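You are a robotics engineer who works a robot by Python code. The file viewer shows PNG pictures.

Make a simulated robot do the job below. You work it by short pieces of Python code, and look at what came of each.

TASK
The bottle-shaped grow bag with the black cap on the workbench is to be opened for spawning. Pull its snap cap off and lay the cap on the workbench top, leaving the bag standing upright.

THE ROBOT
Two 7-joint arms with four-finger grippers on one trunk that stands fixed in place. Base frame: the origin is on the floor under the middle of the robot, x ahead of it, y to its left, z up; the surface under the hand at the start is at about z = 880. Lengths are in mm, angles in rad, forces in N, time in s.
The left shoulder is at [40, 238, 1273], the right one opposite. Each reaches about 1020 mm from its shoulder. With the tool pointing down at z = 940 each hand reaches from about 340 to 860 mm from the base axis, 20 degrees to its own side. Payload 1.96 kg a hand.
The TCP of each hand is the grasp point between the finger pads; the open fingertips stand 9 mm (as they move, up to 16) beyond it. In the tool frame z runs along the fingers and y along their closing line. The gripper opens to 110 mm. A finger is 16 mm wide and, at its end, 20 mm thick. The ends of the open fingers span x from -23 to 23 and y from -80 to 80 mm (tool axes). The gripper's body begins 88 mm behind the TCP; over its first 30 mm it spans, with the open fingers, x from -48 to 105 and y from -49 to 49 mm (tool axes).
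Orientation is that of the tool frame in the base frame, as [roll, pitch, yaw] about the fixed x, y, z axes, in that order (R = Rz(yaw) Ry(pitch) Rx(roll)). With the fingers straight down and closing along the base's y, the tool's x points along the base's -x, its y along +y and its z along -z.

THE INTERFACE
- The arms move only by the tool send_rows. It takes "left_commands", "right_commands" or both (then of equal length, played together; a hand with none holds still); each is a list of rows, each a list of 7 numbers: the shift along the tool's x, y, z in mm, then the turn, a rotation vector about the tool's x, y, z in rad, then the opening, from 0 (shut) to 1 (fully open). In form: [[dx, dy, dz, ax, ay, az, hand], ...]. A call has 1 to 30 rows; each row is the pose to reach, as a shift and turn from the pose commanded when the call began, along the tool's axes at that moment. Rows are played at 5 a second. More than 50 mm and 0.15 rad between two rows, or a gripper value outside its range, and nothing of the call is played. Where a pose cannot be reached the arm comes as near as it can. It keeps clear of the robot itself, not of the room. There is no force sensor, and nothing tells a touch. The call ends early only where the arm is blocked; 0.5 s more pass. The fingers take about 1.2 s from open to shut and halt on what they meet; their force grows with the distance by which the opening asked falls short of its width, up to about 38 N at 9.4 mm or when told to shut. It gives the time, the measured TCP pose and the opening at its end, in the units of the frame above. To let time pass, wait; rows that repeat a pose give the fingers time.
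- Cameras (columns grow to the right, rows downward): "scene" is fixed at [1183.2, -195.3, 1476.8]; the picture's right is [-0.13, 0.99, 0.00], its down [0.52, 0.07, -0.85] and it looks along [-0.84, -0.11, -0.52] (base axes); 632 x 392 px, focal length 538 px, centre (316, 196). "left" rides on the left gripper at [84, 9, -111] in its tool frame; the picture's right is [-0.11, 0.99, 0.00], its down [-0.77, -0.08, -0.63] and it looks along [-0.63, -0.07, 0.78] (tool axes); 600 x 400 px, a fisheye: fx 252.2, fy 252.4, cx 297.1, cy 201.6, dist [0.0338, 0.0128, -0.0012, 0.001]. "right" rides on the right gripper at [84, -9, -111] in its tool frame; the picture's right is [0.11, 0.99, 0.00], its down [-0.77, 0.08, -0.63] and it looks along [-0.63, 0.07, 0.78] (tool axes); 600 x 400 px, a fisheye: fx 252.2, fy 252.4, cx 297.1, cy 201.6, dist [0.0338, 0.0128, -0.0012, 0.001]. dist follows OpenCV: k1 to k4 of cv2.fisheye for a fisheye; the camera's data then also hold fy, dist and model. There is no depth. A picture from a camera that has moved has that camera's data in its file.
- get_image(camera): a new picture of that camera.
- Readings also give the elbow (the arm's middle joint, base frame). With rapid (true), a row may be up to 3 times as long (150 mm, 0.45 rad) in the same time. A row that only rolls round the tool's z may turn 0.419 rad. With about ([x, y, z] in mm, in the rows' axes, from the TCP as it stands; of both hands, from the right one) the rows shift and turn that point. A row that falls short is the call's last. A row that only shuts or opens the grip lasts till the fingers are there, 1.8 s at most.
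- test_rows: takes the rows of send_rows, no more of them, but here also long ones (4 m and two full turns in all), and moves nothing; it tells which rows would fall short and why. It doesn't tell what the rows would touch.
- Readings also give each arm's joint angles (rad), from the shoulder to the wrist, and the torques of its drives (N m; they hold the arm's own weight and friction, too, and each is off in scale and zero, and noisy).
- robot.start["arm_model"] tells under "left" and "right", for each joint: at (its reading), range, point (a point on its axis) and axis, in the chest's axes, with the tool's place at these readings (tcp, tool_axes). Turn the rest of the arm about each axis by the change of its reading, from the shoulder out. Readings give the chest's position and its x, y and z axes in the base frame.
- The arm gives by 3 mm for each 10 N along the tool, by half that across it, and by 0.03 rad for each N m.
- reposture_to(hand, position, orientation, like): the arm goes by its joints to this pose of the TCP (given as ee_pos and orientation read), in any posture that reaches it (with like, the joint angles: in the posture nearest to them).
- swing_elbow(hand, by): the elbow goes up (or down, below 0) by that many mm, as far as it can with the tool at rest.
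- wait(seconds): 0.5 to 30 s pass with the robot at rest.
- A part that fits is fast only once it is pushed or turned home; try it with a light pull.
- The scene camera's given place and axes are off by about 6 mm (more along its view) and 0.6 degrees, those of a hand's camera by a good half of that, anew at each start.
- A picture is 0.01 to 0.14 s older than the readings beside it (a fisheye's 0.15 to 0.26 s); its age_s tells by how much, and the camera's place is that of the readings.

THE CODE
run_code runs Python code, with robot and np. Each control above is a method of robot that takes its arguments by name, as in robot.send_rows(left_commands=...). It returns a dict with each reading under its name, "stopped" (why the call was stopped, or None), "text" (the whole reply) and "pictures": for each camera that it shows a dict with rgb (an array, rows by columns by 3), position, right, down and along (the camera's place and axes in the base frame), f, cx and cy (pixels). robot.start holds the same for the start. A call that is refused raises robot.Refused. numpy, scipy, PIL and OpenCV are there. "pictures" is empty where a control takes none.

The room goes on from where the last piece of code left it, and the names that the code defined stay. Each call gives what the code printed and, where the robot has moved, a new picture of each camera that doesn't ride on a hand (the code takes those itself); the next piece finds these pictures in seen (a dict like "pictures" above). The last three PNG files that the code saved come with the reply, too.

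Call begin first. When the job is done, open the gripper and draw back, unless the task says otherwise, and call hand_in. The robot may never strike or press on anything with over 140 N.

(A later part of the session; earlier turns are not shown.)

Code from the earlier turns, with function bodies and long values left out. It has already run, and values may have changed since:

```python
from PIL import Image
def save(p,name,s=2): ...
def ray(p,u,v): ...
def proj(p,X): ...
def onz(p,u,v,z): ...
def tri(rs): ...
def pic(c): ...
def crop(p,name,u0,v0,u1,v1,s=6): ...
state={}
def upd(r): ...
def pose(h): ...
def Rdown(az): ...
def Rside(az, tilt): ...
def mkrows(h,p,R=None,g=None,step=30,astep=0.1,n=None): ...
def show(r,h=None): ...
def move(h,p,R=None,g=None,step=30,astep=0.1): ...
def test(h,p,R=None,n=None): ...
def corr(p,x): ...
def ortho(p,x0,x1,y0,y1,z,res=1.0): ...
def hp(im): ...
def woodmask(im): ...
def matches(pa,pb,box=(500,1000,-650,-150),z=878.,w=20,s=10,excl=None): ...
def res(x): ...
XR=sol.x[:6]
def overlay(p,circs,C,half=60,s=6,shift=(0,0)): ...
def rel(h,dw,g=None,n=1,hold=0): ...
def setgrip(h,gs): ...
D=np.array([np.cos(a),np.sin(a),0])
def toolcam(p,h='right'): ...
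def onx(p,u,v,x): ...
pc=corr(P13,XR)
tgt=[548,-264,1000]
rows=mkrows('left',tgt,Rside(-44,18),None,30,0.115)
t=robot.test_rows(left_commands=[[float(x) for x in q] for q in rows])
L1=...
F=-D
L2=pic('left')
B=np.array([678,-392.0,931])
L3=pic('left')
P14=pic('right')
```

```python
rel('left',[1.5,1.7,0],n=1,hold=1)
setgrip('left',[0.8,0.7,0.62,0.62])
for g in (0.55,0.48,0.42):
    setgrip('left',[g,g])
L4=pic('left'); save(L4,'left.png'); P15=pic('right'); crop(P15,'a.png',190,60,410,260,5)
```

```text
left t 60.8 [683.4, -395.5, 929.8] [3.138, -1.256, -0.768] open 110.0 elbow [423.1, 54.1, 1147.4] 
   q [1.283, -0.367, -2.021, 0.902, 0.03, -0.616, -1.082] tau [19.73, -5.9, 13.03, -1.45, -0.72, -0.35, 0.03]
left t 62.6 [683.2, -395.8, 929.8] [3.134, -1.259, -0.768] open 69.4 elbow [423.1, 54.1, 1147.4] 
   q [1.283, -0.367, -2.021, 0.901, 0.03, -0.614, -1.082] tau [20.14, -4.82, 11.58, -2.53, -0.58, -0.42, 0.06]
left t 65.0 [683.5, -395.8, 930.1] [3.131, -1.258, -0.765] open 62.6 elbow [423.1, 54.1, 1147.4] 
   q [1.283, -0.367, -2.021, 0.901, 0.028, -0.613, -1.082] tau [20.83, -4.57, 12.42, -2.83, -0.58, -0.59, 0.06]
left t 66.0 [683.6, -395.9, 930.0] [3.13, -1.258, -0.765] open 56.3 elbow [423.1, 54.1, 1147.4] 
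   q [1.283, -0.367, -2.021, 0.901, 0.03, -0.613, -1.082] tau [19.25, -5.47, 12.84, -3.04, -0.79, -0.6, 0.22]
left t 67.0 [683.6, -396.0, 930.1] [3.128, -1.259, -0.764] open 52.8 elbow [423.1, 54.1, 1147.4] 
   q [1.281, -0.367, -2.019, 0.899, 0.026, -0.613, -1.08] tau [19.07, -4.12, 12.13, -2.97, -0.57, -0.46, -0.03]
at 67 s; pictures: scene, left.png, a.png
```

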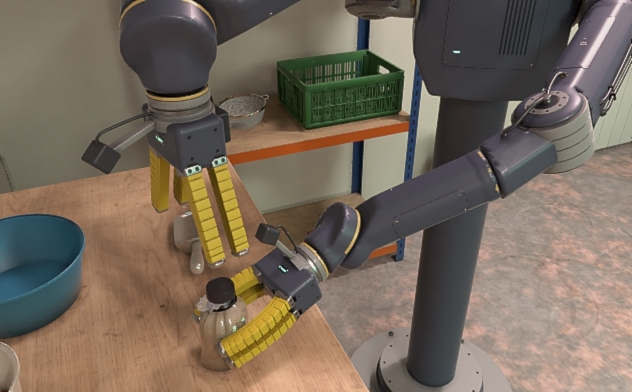

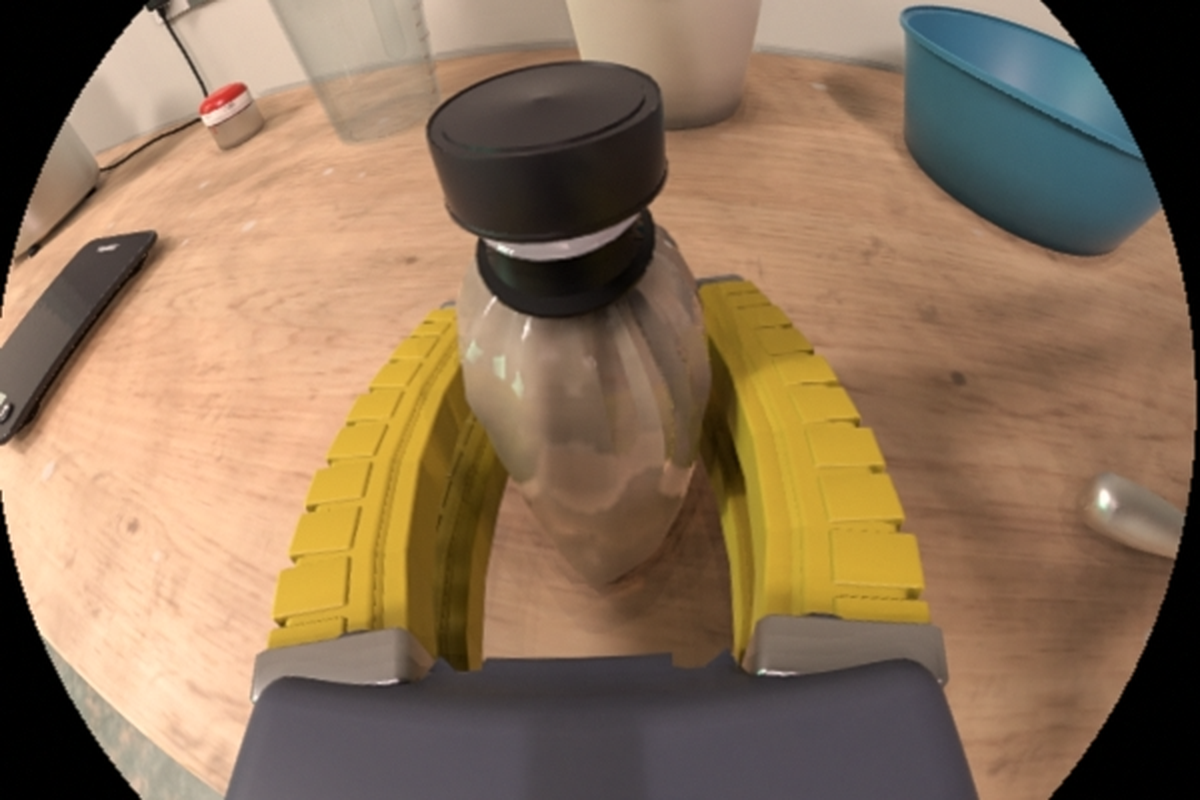

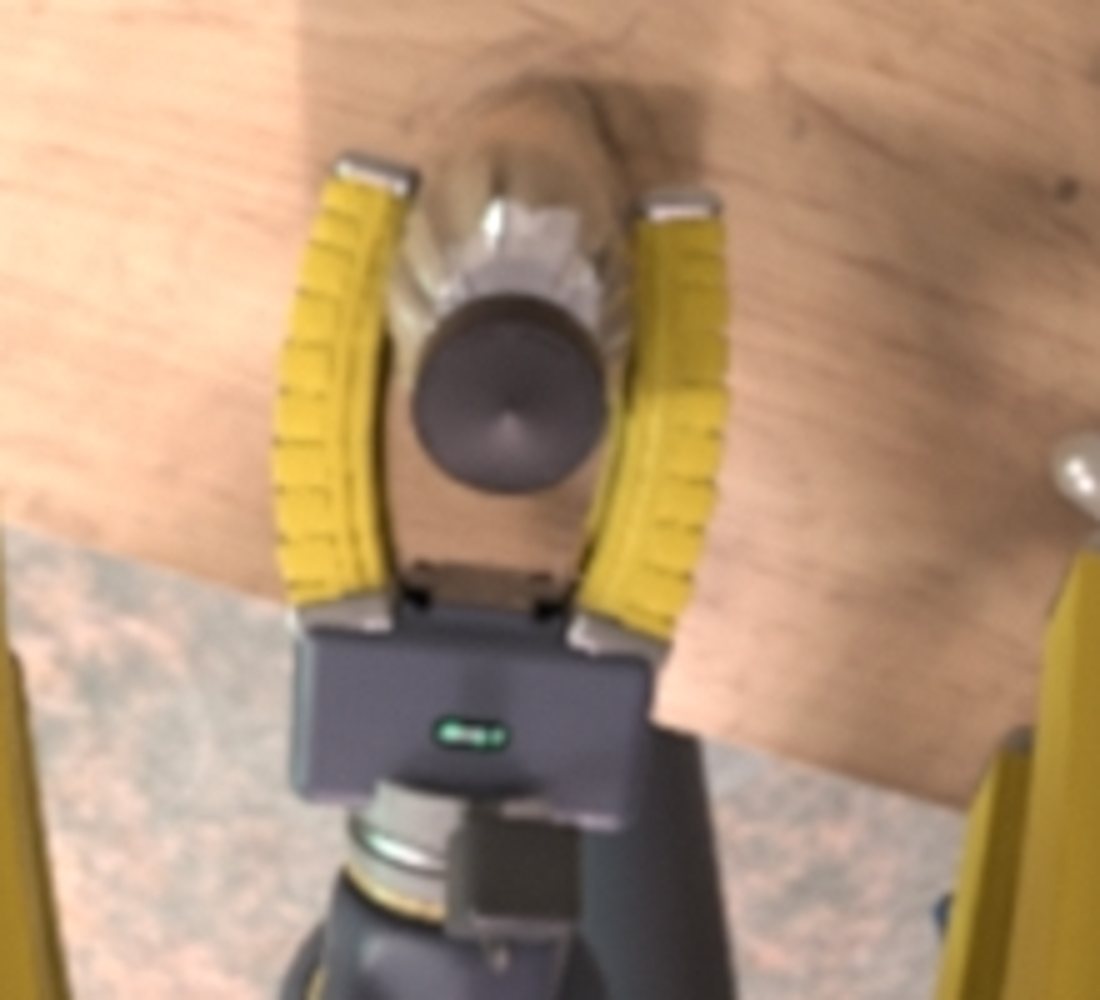

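```python
pc=corr(P15,XR); C=onz(pc,291.3,141.6,1014); print(C)
r=move('right',[C[0],C[1],1042],Rdown(136),g=0.55,step=10)
r=upd(robot.wait(seconds=0.5)); show(r,'right')
P16=pic('right'); pc=corr(P16,XR)
Image.fromarray(overlay(pc,[(C,18,'red'),(C-[0,0,16],18,'lime'),(pose('right')[0],1,'white')],C,half=90,s=5)).save('b.png')
L5=pic('left'); save(L5,'left.png')
```

```text
[ 679.464 -390.113 1014.   ]
right t 69.0 [679.3, -386.4, 1041.5] [3.141, 0.001, -0.765] open 61.6 elbow [454.9, -161.4, 1404.9] 
   q [1.92, -0.236, 2.232, 1.354, 0.693, 1.33, -0.496] tau [28.24, -0.68, -9.97, -6.21, 0.25, 0.03, 0.0]
right t 69.5 [679.3, -386.4, 1041.6] [-3.14, 0.001, -0.765] open 61.6 elbow [454.9, -161.4, 1404.9] 
   q [1.922, -0.236, 2.232, 1.354, 0.693, 1.33, -0.496] tau [28.6, -0.09, -10.01, -5.73, 0.21, 0.04, -0.02]
at 70 s; pictures: scene, b.png, left.png
```

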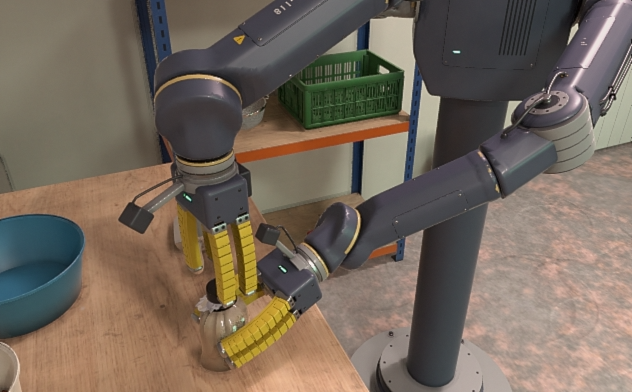

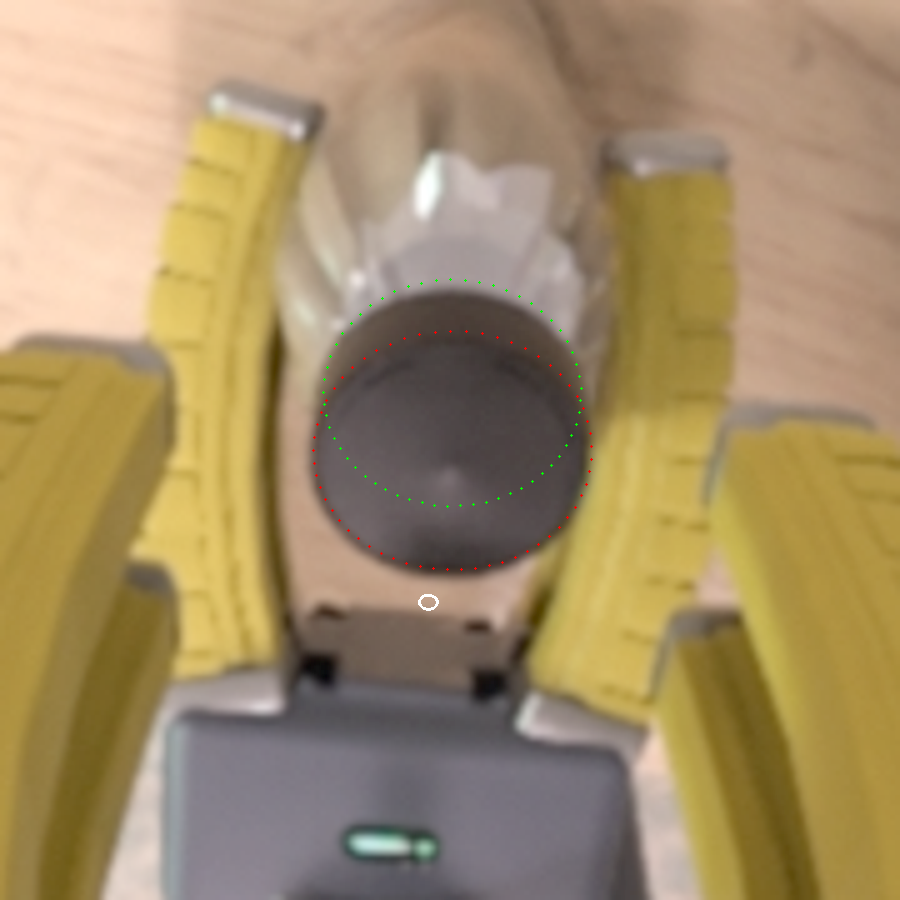

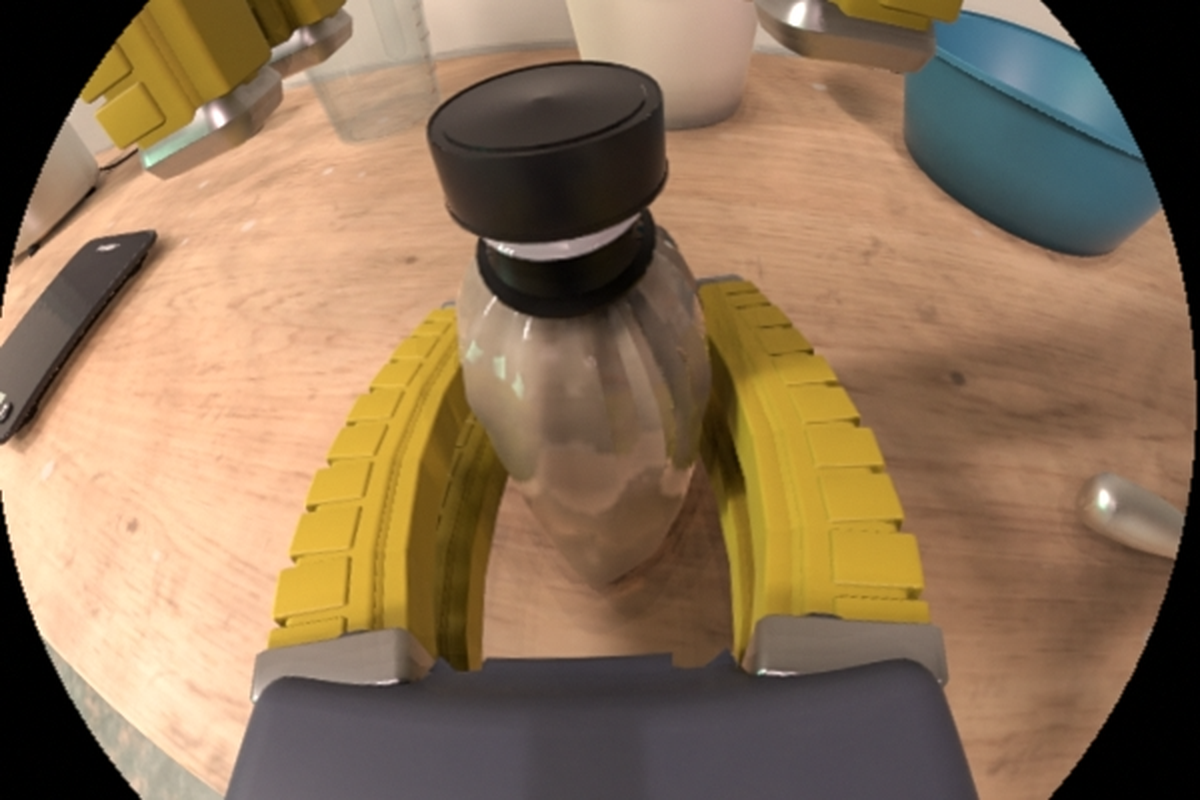

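```python
C=np.array([678.8,-389.3,1014])
r=move('right',[C[0],C[1],1020],Rdown(136),step=7)
r=move('right',[C[0],C[1],1007],Rdown(136),step=4)
setgrip('right',[0.4,0.4])
P17=pic('right'); pc=corr(P17,XR)
Image.fromarray(overlay(pc,[(C,18,'red'),(C-[0,0,16],18,'lime'),(pose('right')[0],1,'white')],C,half=90,s=5)).save('b.png')
L6=pic('left'); save(L6,'left.png')
```

```text
right t 70.7 [679.7, -391.1, 1020.3] [3.141, 0.002, -0.774] open 61.6 elbow [460.4, -164.7, 1393.6] 
   q [1.894, -0.222, 2.25, 1.349, 0.716, 1.292, -0.482] tau [28.21, 0.01, -9.87, -5.84, 0.34, -0.05, -0.03]
right t 71.8 [677.8, -388.9, 1006.8] [-3.14, 0.004, -0.766] open 61.6 elbow [462.8, -165.9, 1385.2] 
   q [1.878, -0.223, 2.255, 1.356, 0.74, 1.269, -0.49] tau [28.67, -0.76, -10.06, -5.18, 0.3, -0.06, -0.06]
right t 73.0 [676.7, -389.5, 1007.6] [3.141, -0.001, -0.765] open 44.5 elbow [461.9, -163.8, 1386.2] 
   q [1.876, -0.227, 2.253, 1.358, 0.742, 1.265, -0.49] tau [28.31, -0.22, -9.99, -5.53, 0.21, 0.03, -0.05]
at 73 s; pictures: scene, b.png, left.png
```

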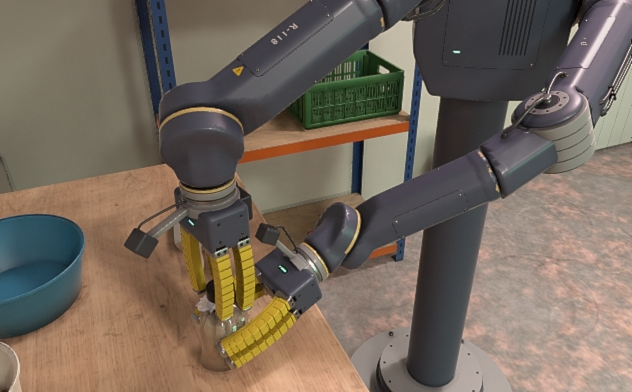

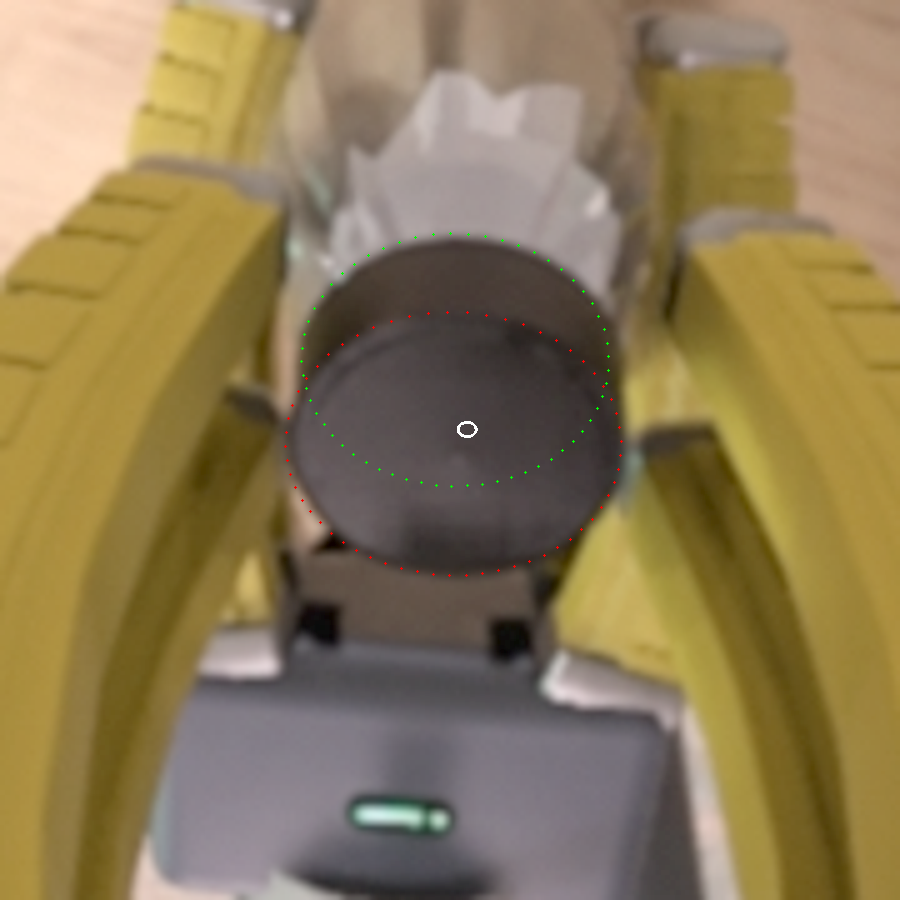

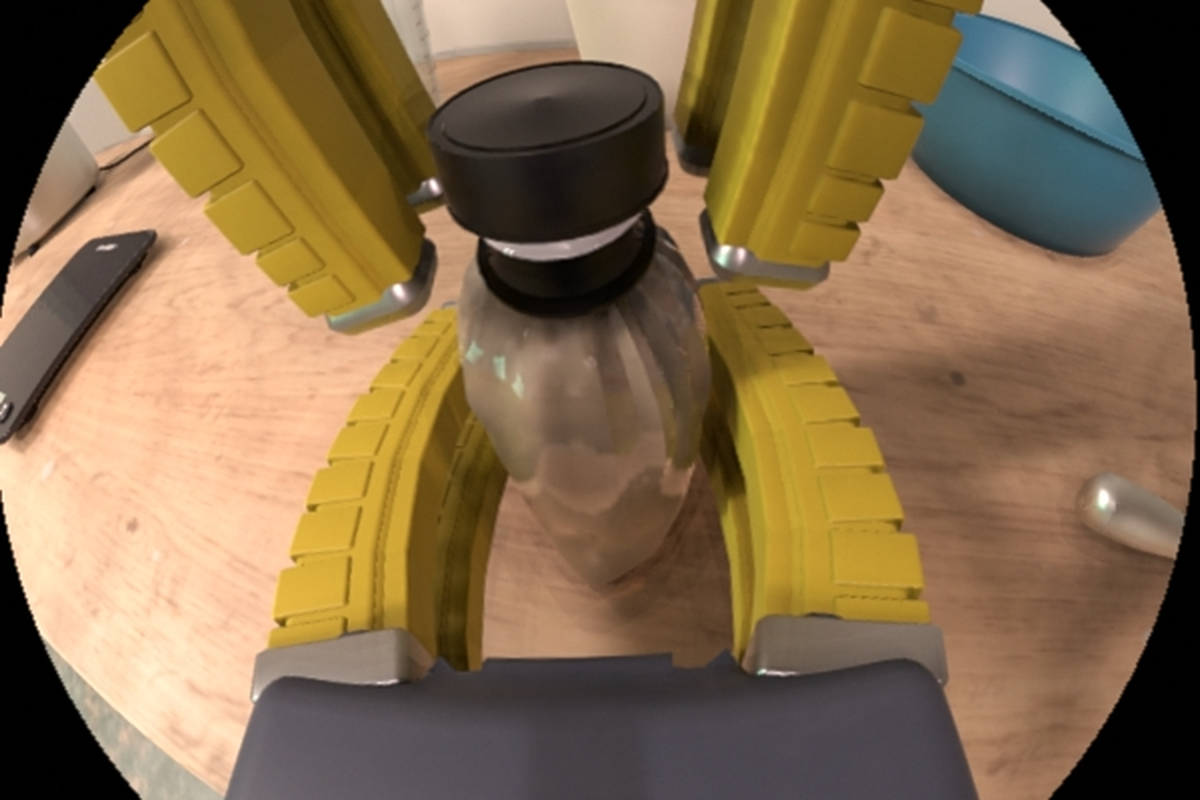

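```python
pR,RR=pose('right')
def onplane(p,u,v,X0,n):
    o,d=ray(p,u,v); return o+d*((X0-o)@n)/(d@n)
xa=RR[:,0]
for n,(u,v,x) in dict(l7=(430,243,-8),l23=(420,288,-22),r7=(703,215,-8),r23=(717,257,-22),lo=(335,330,-22),ro=(822,283,-22),capTopFront=(547,152,-19.5),capBotFront=(555,241,-19.5),capL=(428,127,-6),capR=(662,92,-6),capc=(545,100,-1.5),collarFront=(560,312,-22)).items():
    X=onplane(L6,u/2-.5,v/2-.5,pR+x*xa,xa); print(n,X,RR.T@(X-pR))
print(RR.T@(C-pR))
```

```text
l7 [ 686.772 -367.47   998.362] [ -8.    -22.872   9.216]
l23 [ 675.164 -359.342 1001.32 ] [-22.    -20.695   6.246]
r7 [ 656.799 -398.692  997.691] [-8.    20.408  9.913]
r23 [ 647.388 -388.275 1001.031] [-22.     19.411   6.558]
lo [ 686.736 -347.296  995.827] [-22.    -37.402  11.729]
ro [ 636.06  -400.084  995.097] [-22.     35.772  12.502]
capTopFront [ 662.914 -375.689 1017.154] [-19.5    -0.41   -9.574]
capBotFront [ 663.663 -374.928 1004.091] [-19.5    -1.485   3.488]
capL [ 684.478 -372.72  1017.093] [ -6.    -17.486  -9.509]
capR [ 662.309 -395.812 1017.533] [-6.    14.526 -9.931]
capc [ 676.568 -387.459 1016.209] [-1.5   -1.375 -8.611]
collarFront [ 662.53  -372.514  993.259] [-22.     -2.449  14.318]
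[ 1.383 -1.595 -6.4  ]
at 73 s; pictures: none, as the robot has not moved
```

```python
rel('right',[1.8,0.3,1.3],n=1,hold=1)
setgrip('right',[0.33,0.27,0.2,0.2])
L7=pic('left'); crop(L7,'a.png',150,0,430,200,4)
setgrip('right',[0.0,0.0])
L8=pic('left'); crop(L8,'b.png',150,0,430,200,4)
P18=pic('right'); crop(P18,'c.png',200,110,390,270,6)
```

```text
right t 73.5 [679.2, -389.5, 1008.3] [3.141, -0.001, -0.765] open 44.5 elbow [462.5, -162.8, 1383.3] 
   q [1.876, -0.227, 2.251, 1.351, 0.738, 1.271, -0.485] tau [28.27, -0.55, -10.23, -5.76, 0.05, 0.12, -0.01]
right t 75.1 [679.3, -388.5, 1008.6] [3.139, -0.001, -0.767] open 26.9 elbow [464.3, -163.2, 1383.2] 
   q [1.876, -0.227, 2.251, 1.353, 0.738, 1.271, -0.485] tau [28.14, -1.28, -8.36, -5.69, 0.76, 0.25, -0.09]
right t 76.1 [679.1, -388.6, 1009.1] [3.14, -0.003, -0.761] open 23.4 elbow [463.9, -164.1, 1386.4] 
   q [1.878, -0.225, 2.253, 1.353, 0.738, 1.271, -0.49] tau [27.7, -0.56, -8.2, -5.84, 0.59, 0.16, -0.03]
at 76 s; pictures: scene, a.png, b.png, c.png
```

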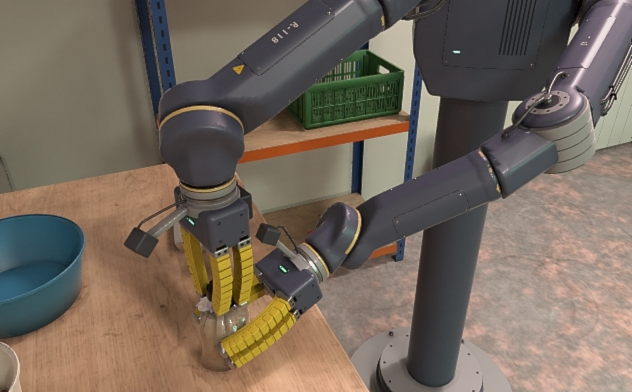

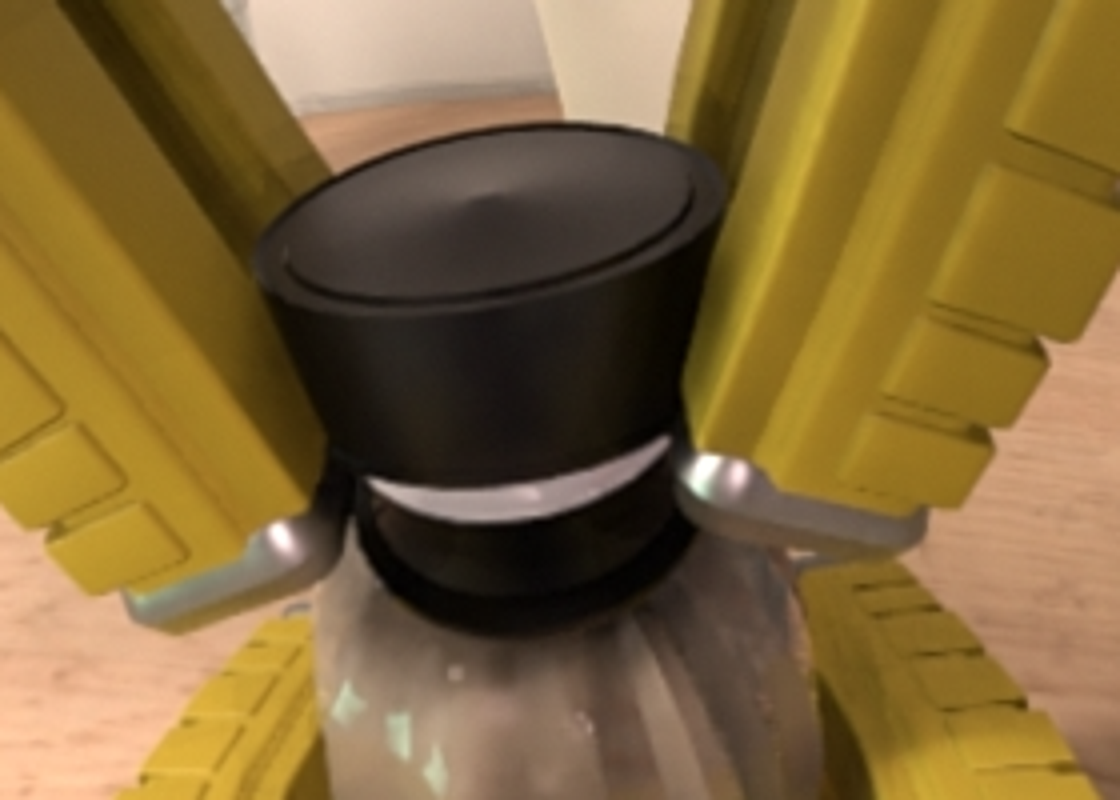

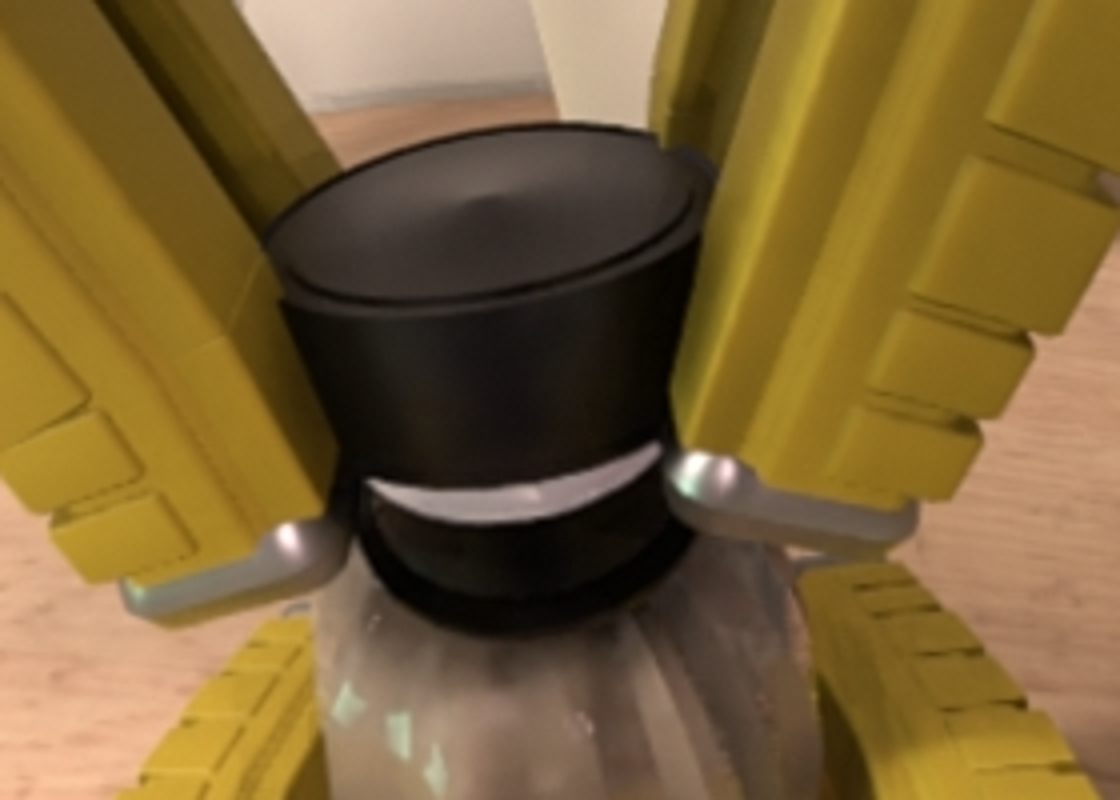

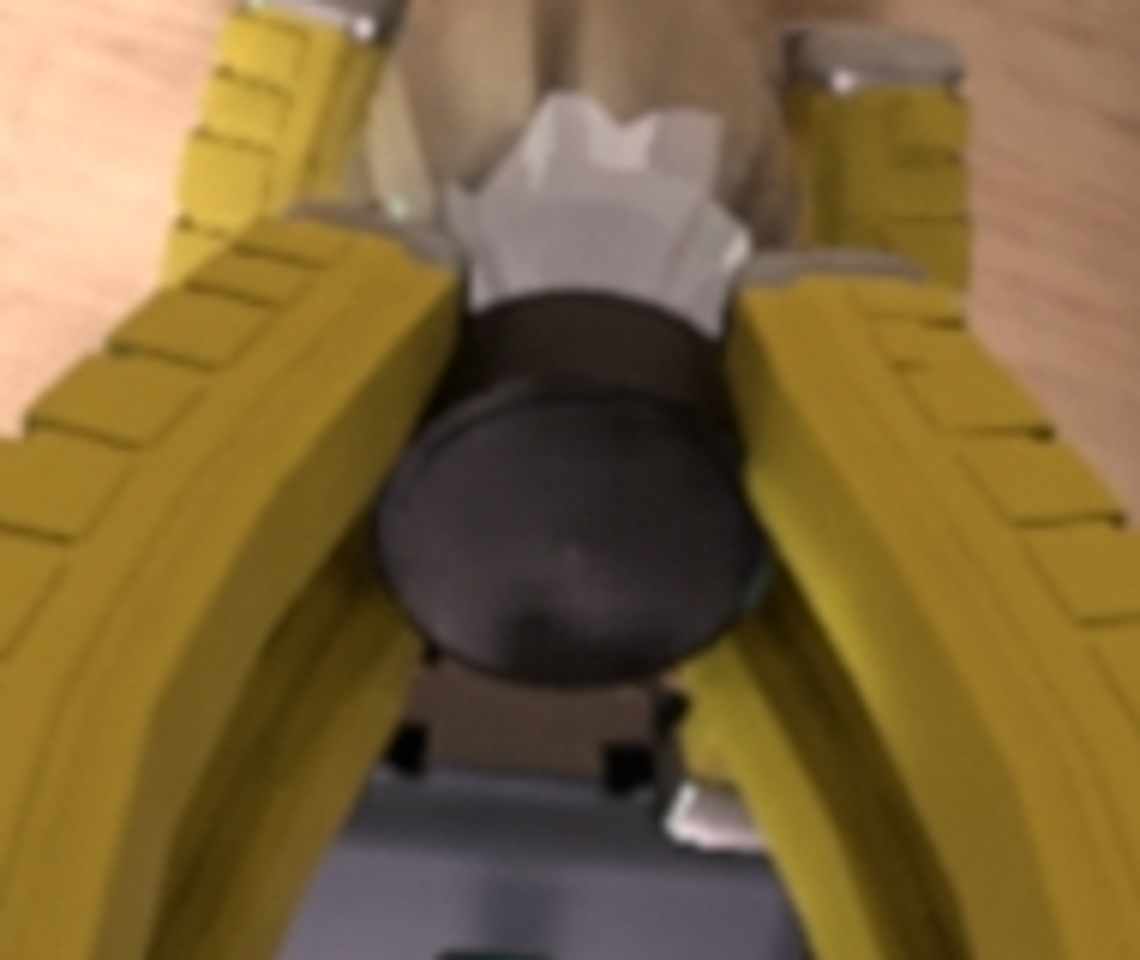

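```python
r=rel('right',[0,0,8],n=6,hold=0); show(r,'left')
L9=pic('left'); save(L9,'left.png')
```

```text
right t 77.7 [679.6, -389.2, 1017.4] [3.14, -0.003, -0.763] open 22.9 elbow [462.5, -160.0, 1389.2] 
   q [1.887, -0.227, 2.246, 1.349, 0.724, 1.285, -0.489] tau [28.26, -0.53, -9.79, -6.38, 0.35, 0.0, 0.03]
left t 77.7 [683.3, -395.9, 930.2] [3.123, -1.261, -0.76] open 53.0 elbow [419.7, 50.9, 1146.4] 
   q [1.283, -0.367, -2.019, 0.901, 0.028, -0.613, -1.082] tau [20.17, -4.61, 12.05, -2.4, -0.71, -0.33, 0.02]
at 78 s; pictures: scene, left.png
```

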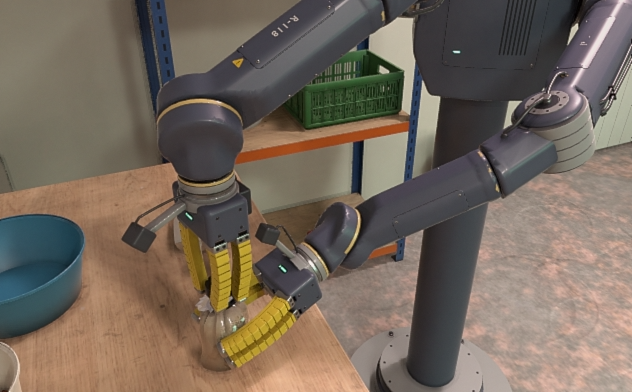

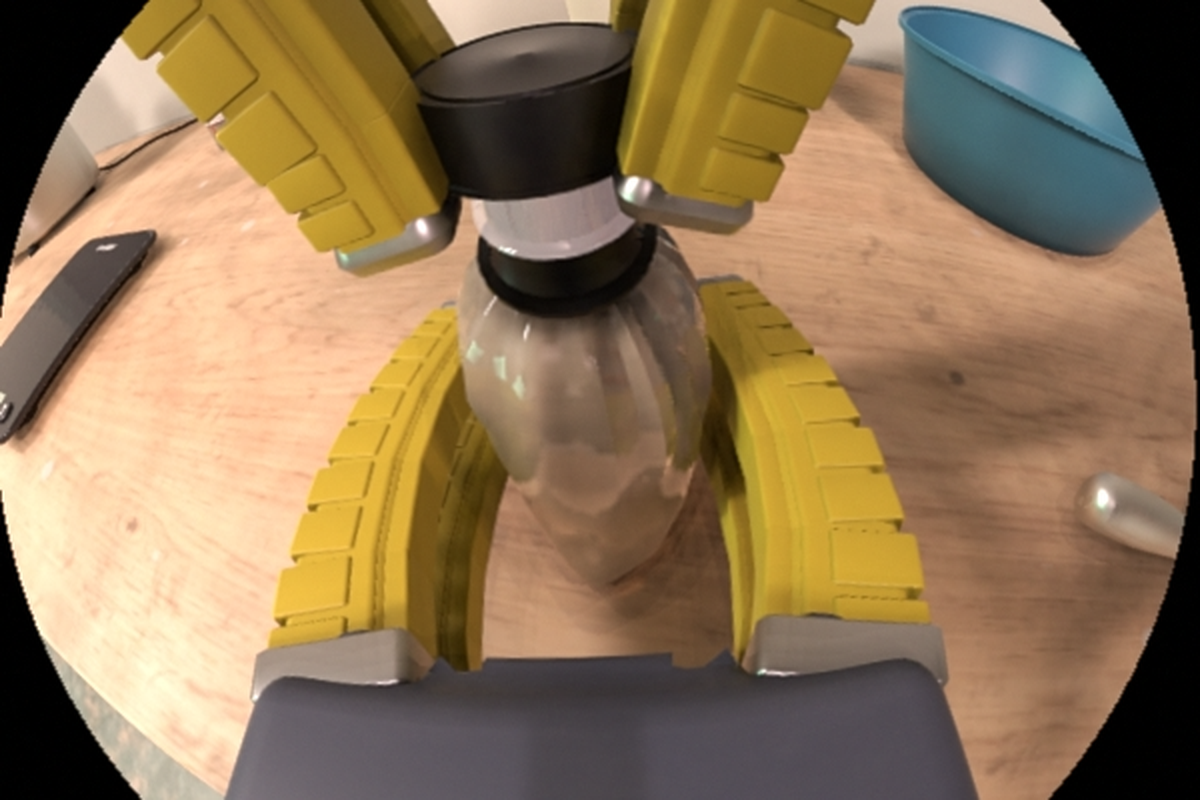

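```python
r=rel('right',[0,0,14],n=5)
L10=pic('left'); save(L10,'left.png')
r=rel('right',[0,0,30],n=4,g=0.15)
P19=pic('right'); save(P19,'right.png'); save(pic('left'),'a.png')
```

```text
right t 79.1 [681.3, -390.7, 1030.4] [3.14, -0.003, -0.763] open 22.9 elbow [460.9, -163.9, 1398.3] 
   q [1.904, -0.229, 2.239, 1.349, 0.707, 1.306, -0.492] tau [28.9, -0.81, -10.08, -5.78, 0.08, 0.11, 0.0]
right t 80.3 [679.8, -389.6, 1061.0] [3.14, -0.003, -0.763] open 22.9 elbow [453.0, -160.7, 1415.0] 
   q [1.944, -0.236, 2.225, 1.349, 0.663, 1.356, -0.497] tau [28.28, 0.14, -9.76, -6.56, 0.13, 0.12, -0.04]
at 80 s; pictures: scene, left.png, right.png, a.png
```

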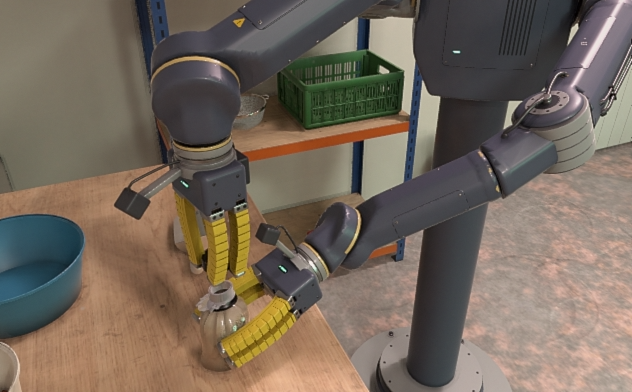

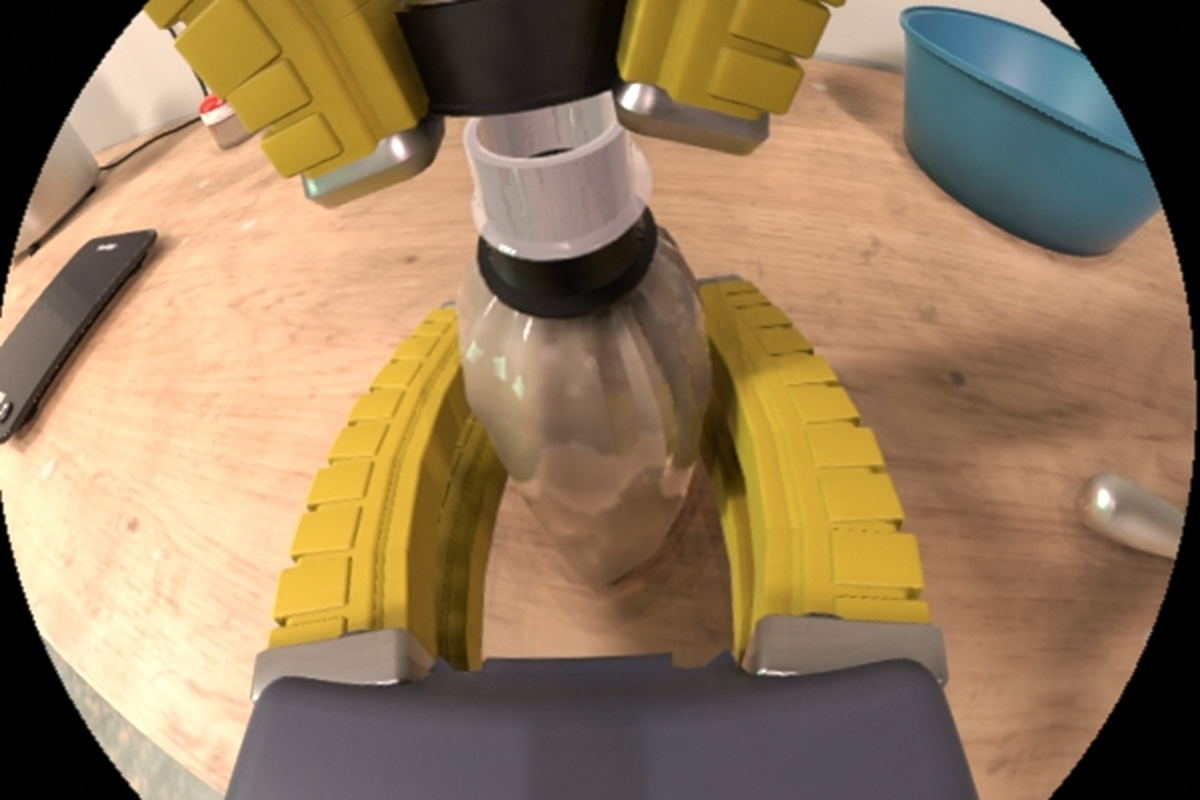

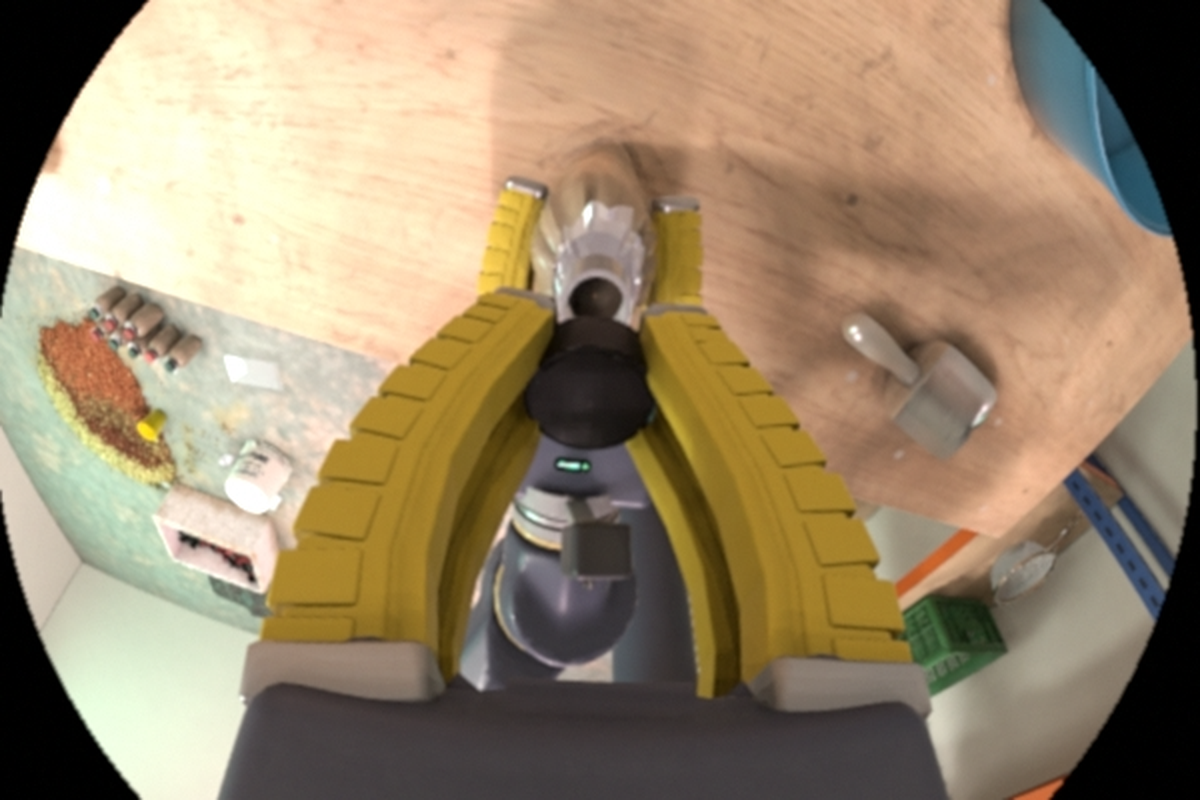

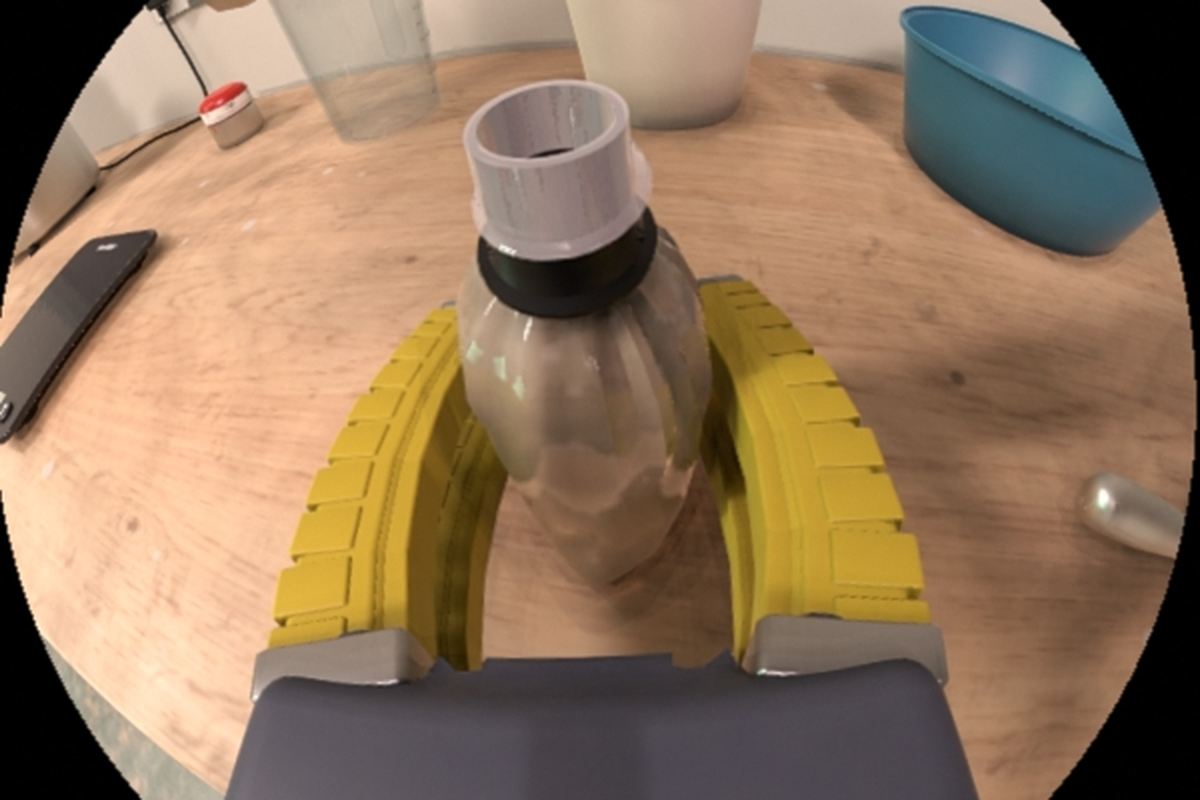

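```python
r=move('right',[638,-535,1061],Rdown(136),step=20)
P20=pic('right'); save(P20,'right.png')
r=move('right',[638,-535,910],Rdown(136),step=15)
L11=pic('left'); save(L11,'left.png'); S11=pic('scene'); crop(S11,'a.png',70,220,220,350,7)
```

```text
right t 82.4 [638.6, -534.9, 1062.6] [-3.141, 0.0, -0.769] open 22.9 elbow [456.2, -272.0, 1422.6] 
   q [1.96, 0.016, 2.206, 1.309, 0.599, 1.318, -0.653] tau [27.04, -3.44, -9.57, -6.54, 0.3, -0.06, -0.03]
right t 85.0 [637.6, -534.1, 908.0] [-3.141, 0.0, -0.769] open 23.2 elbow [477.0, -283.5, 1308.1] 
   q [1.702, 0.04, 2.234, 1.239, 0.855, 1.175, -0.668] tau [28.45, -1.58, -8.95, -4.24, 0.32, -0.06, -0.09]
at 85 s; pictures: scene, right.png, left.png, a.png
```

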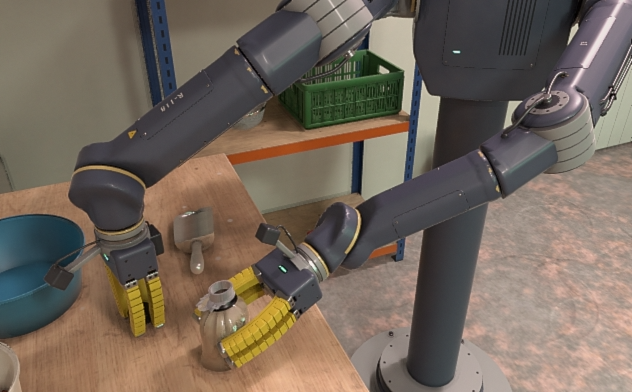

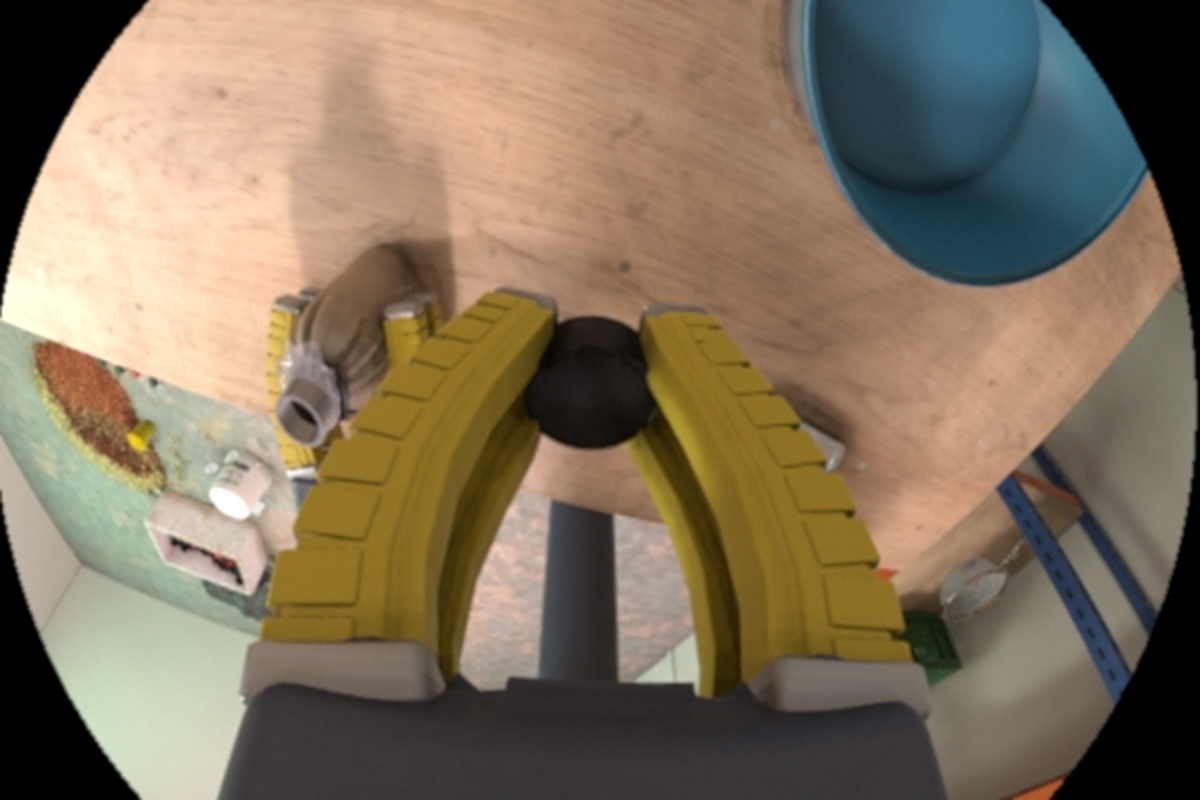

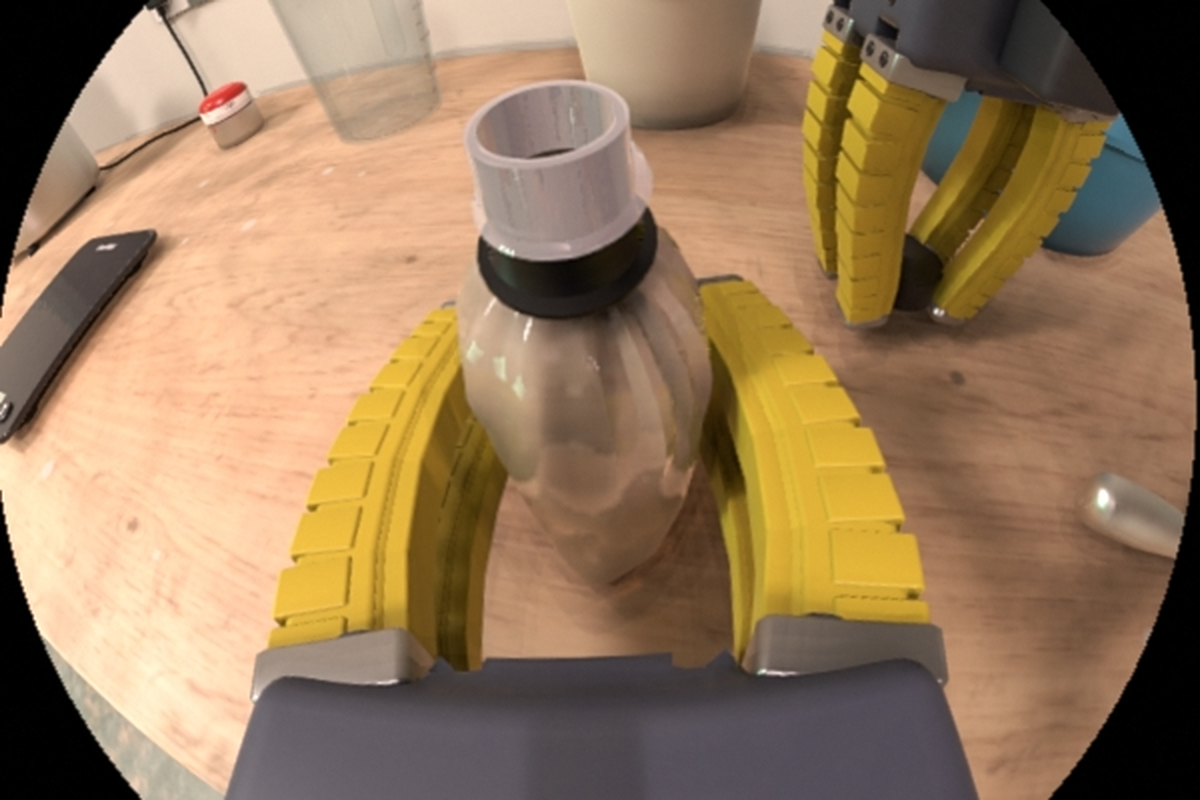

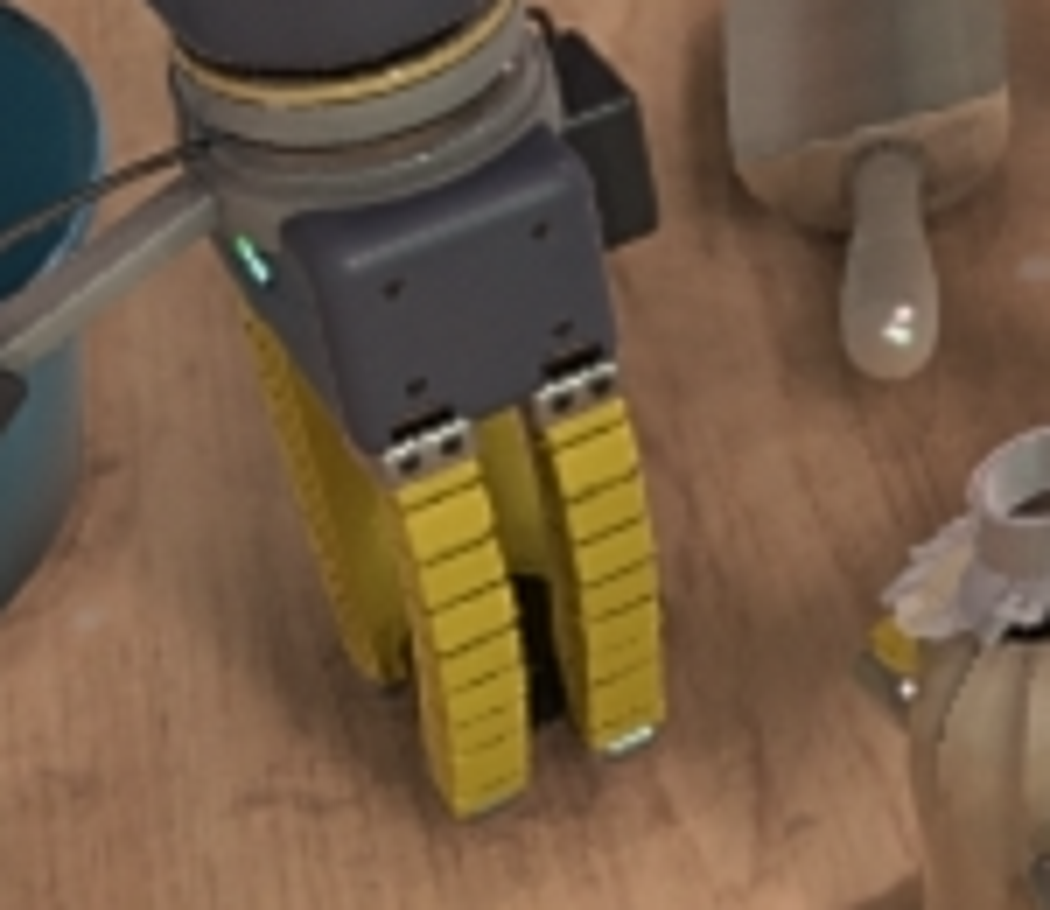

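```python
rel('right',[0,0,-10],n=4,hold=1)
for i in range(4):
    z0=state['right_ee_pos'][2]
    r=rel('right',[0,0,-2],n=1,hold=1)
    if r['right_joint torques'][0]<26.3 or r['right_ee_pos'][2]<892.3: break
L12=pic('left'); crop(L12,'a.png',380,90,540,210,7)
```

```text
right t 86.1 [637.2, -535.5, 897.6] [-3.141, 0.0, -0.769] open 23.2 elbow [481.0, -275.1, 1293.2] 
   q [1.66, 0.024, 2.189, 1.227, 0.906, 1.21, -0.695] tau [27.85, -0.9, -9.81, -3.26, 0.26, -0.08, 0.0]
right t 86.6 [637.1, -534.6, 897.1] [-3.141, 0.0, -0.769] open 23.2 elbow [481.0, -275.1, 1293.2] 
   q [1.658, 0.024, 2.189, 1.227, 0.908, 1.208, -0.693] tau [28.19, -0.33, -9.73, -4.08, 0.32, -0.02, -0.03]
right t 87.1 [636.7, -535.0, 895.5] [-3.141, 0.0, -0.769] open 23.2 elbow [482.3, -275.6, 1291.4] 
   q [1.656, 0.026, 2.19, 1.225, 0.909, 1.206, -0.693] tau [27.59, -0.35, -9.23, -3.45, 0.42, -0.16, -0.08]
right t 87.6 [636.6, -535.0, 895.3] [-3.141, -0.001, -0.769] open 23.2 elbow [482.7, -277.7, 1291.3] 
   q [1.655, 0.026, 2.19, 1.225, 0.911, 1.206, -0.693] tau [25.44, -0.41, -7.55, -3.23, 0.33, -0.07, -0.1]
at 88 s; pictures: scene, a.png
```

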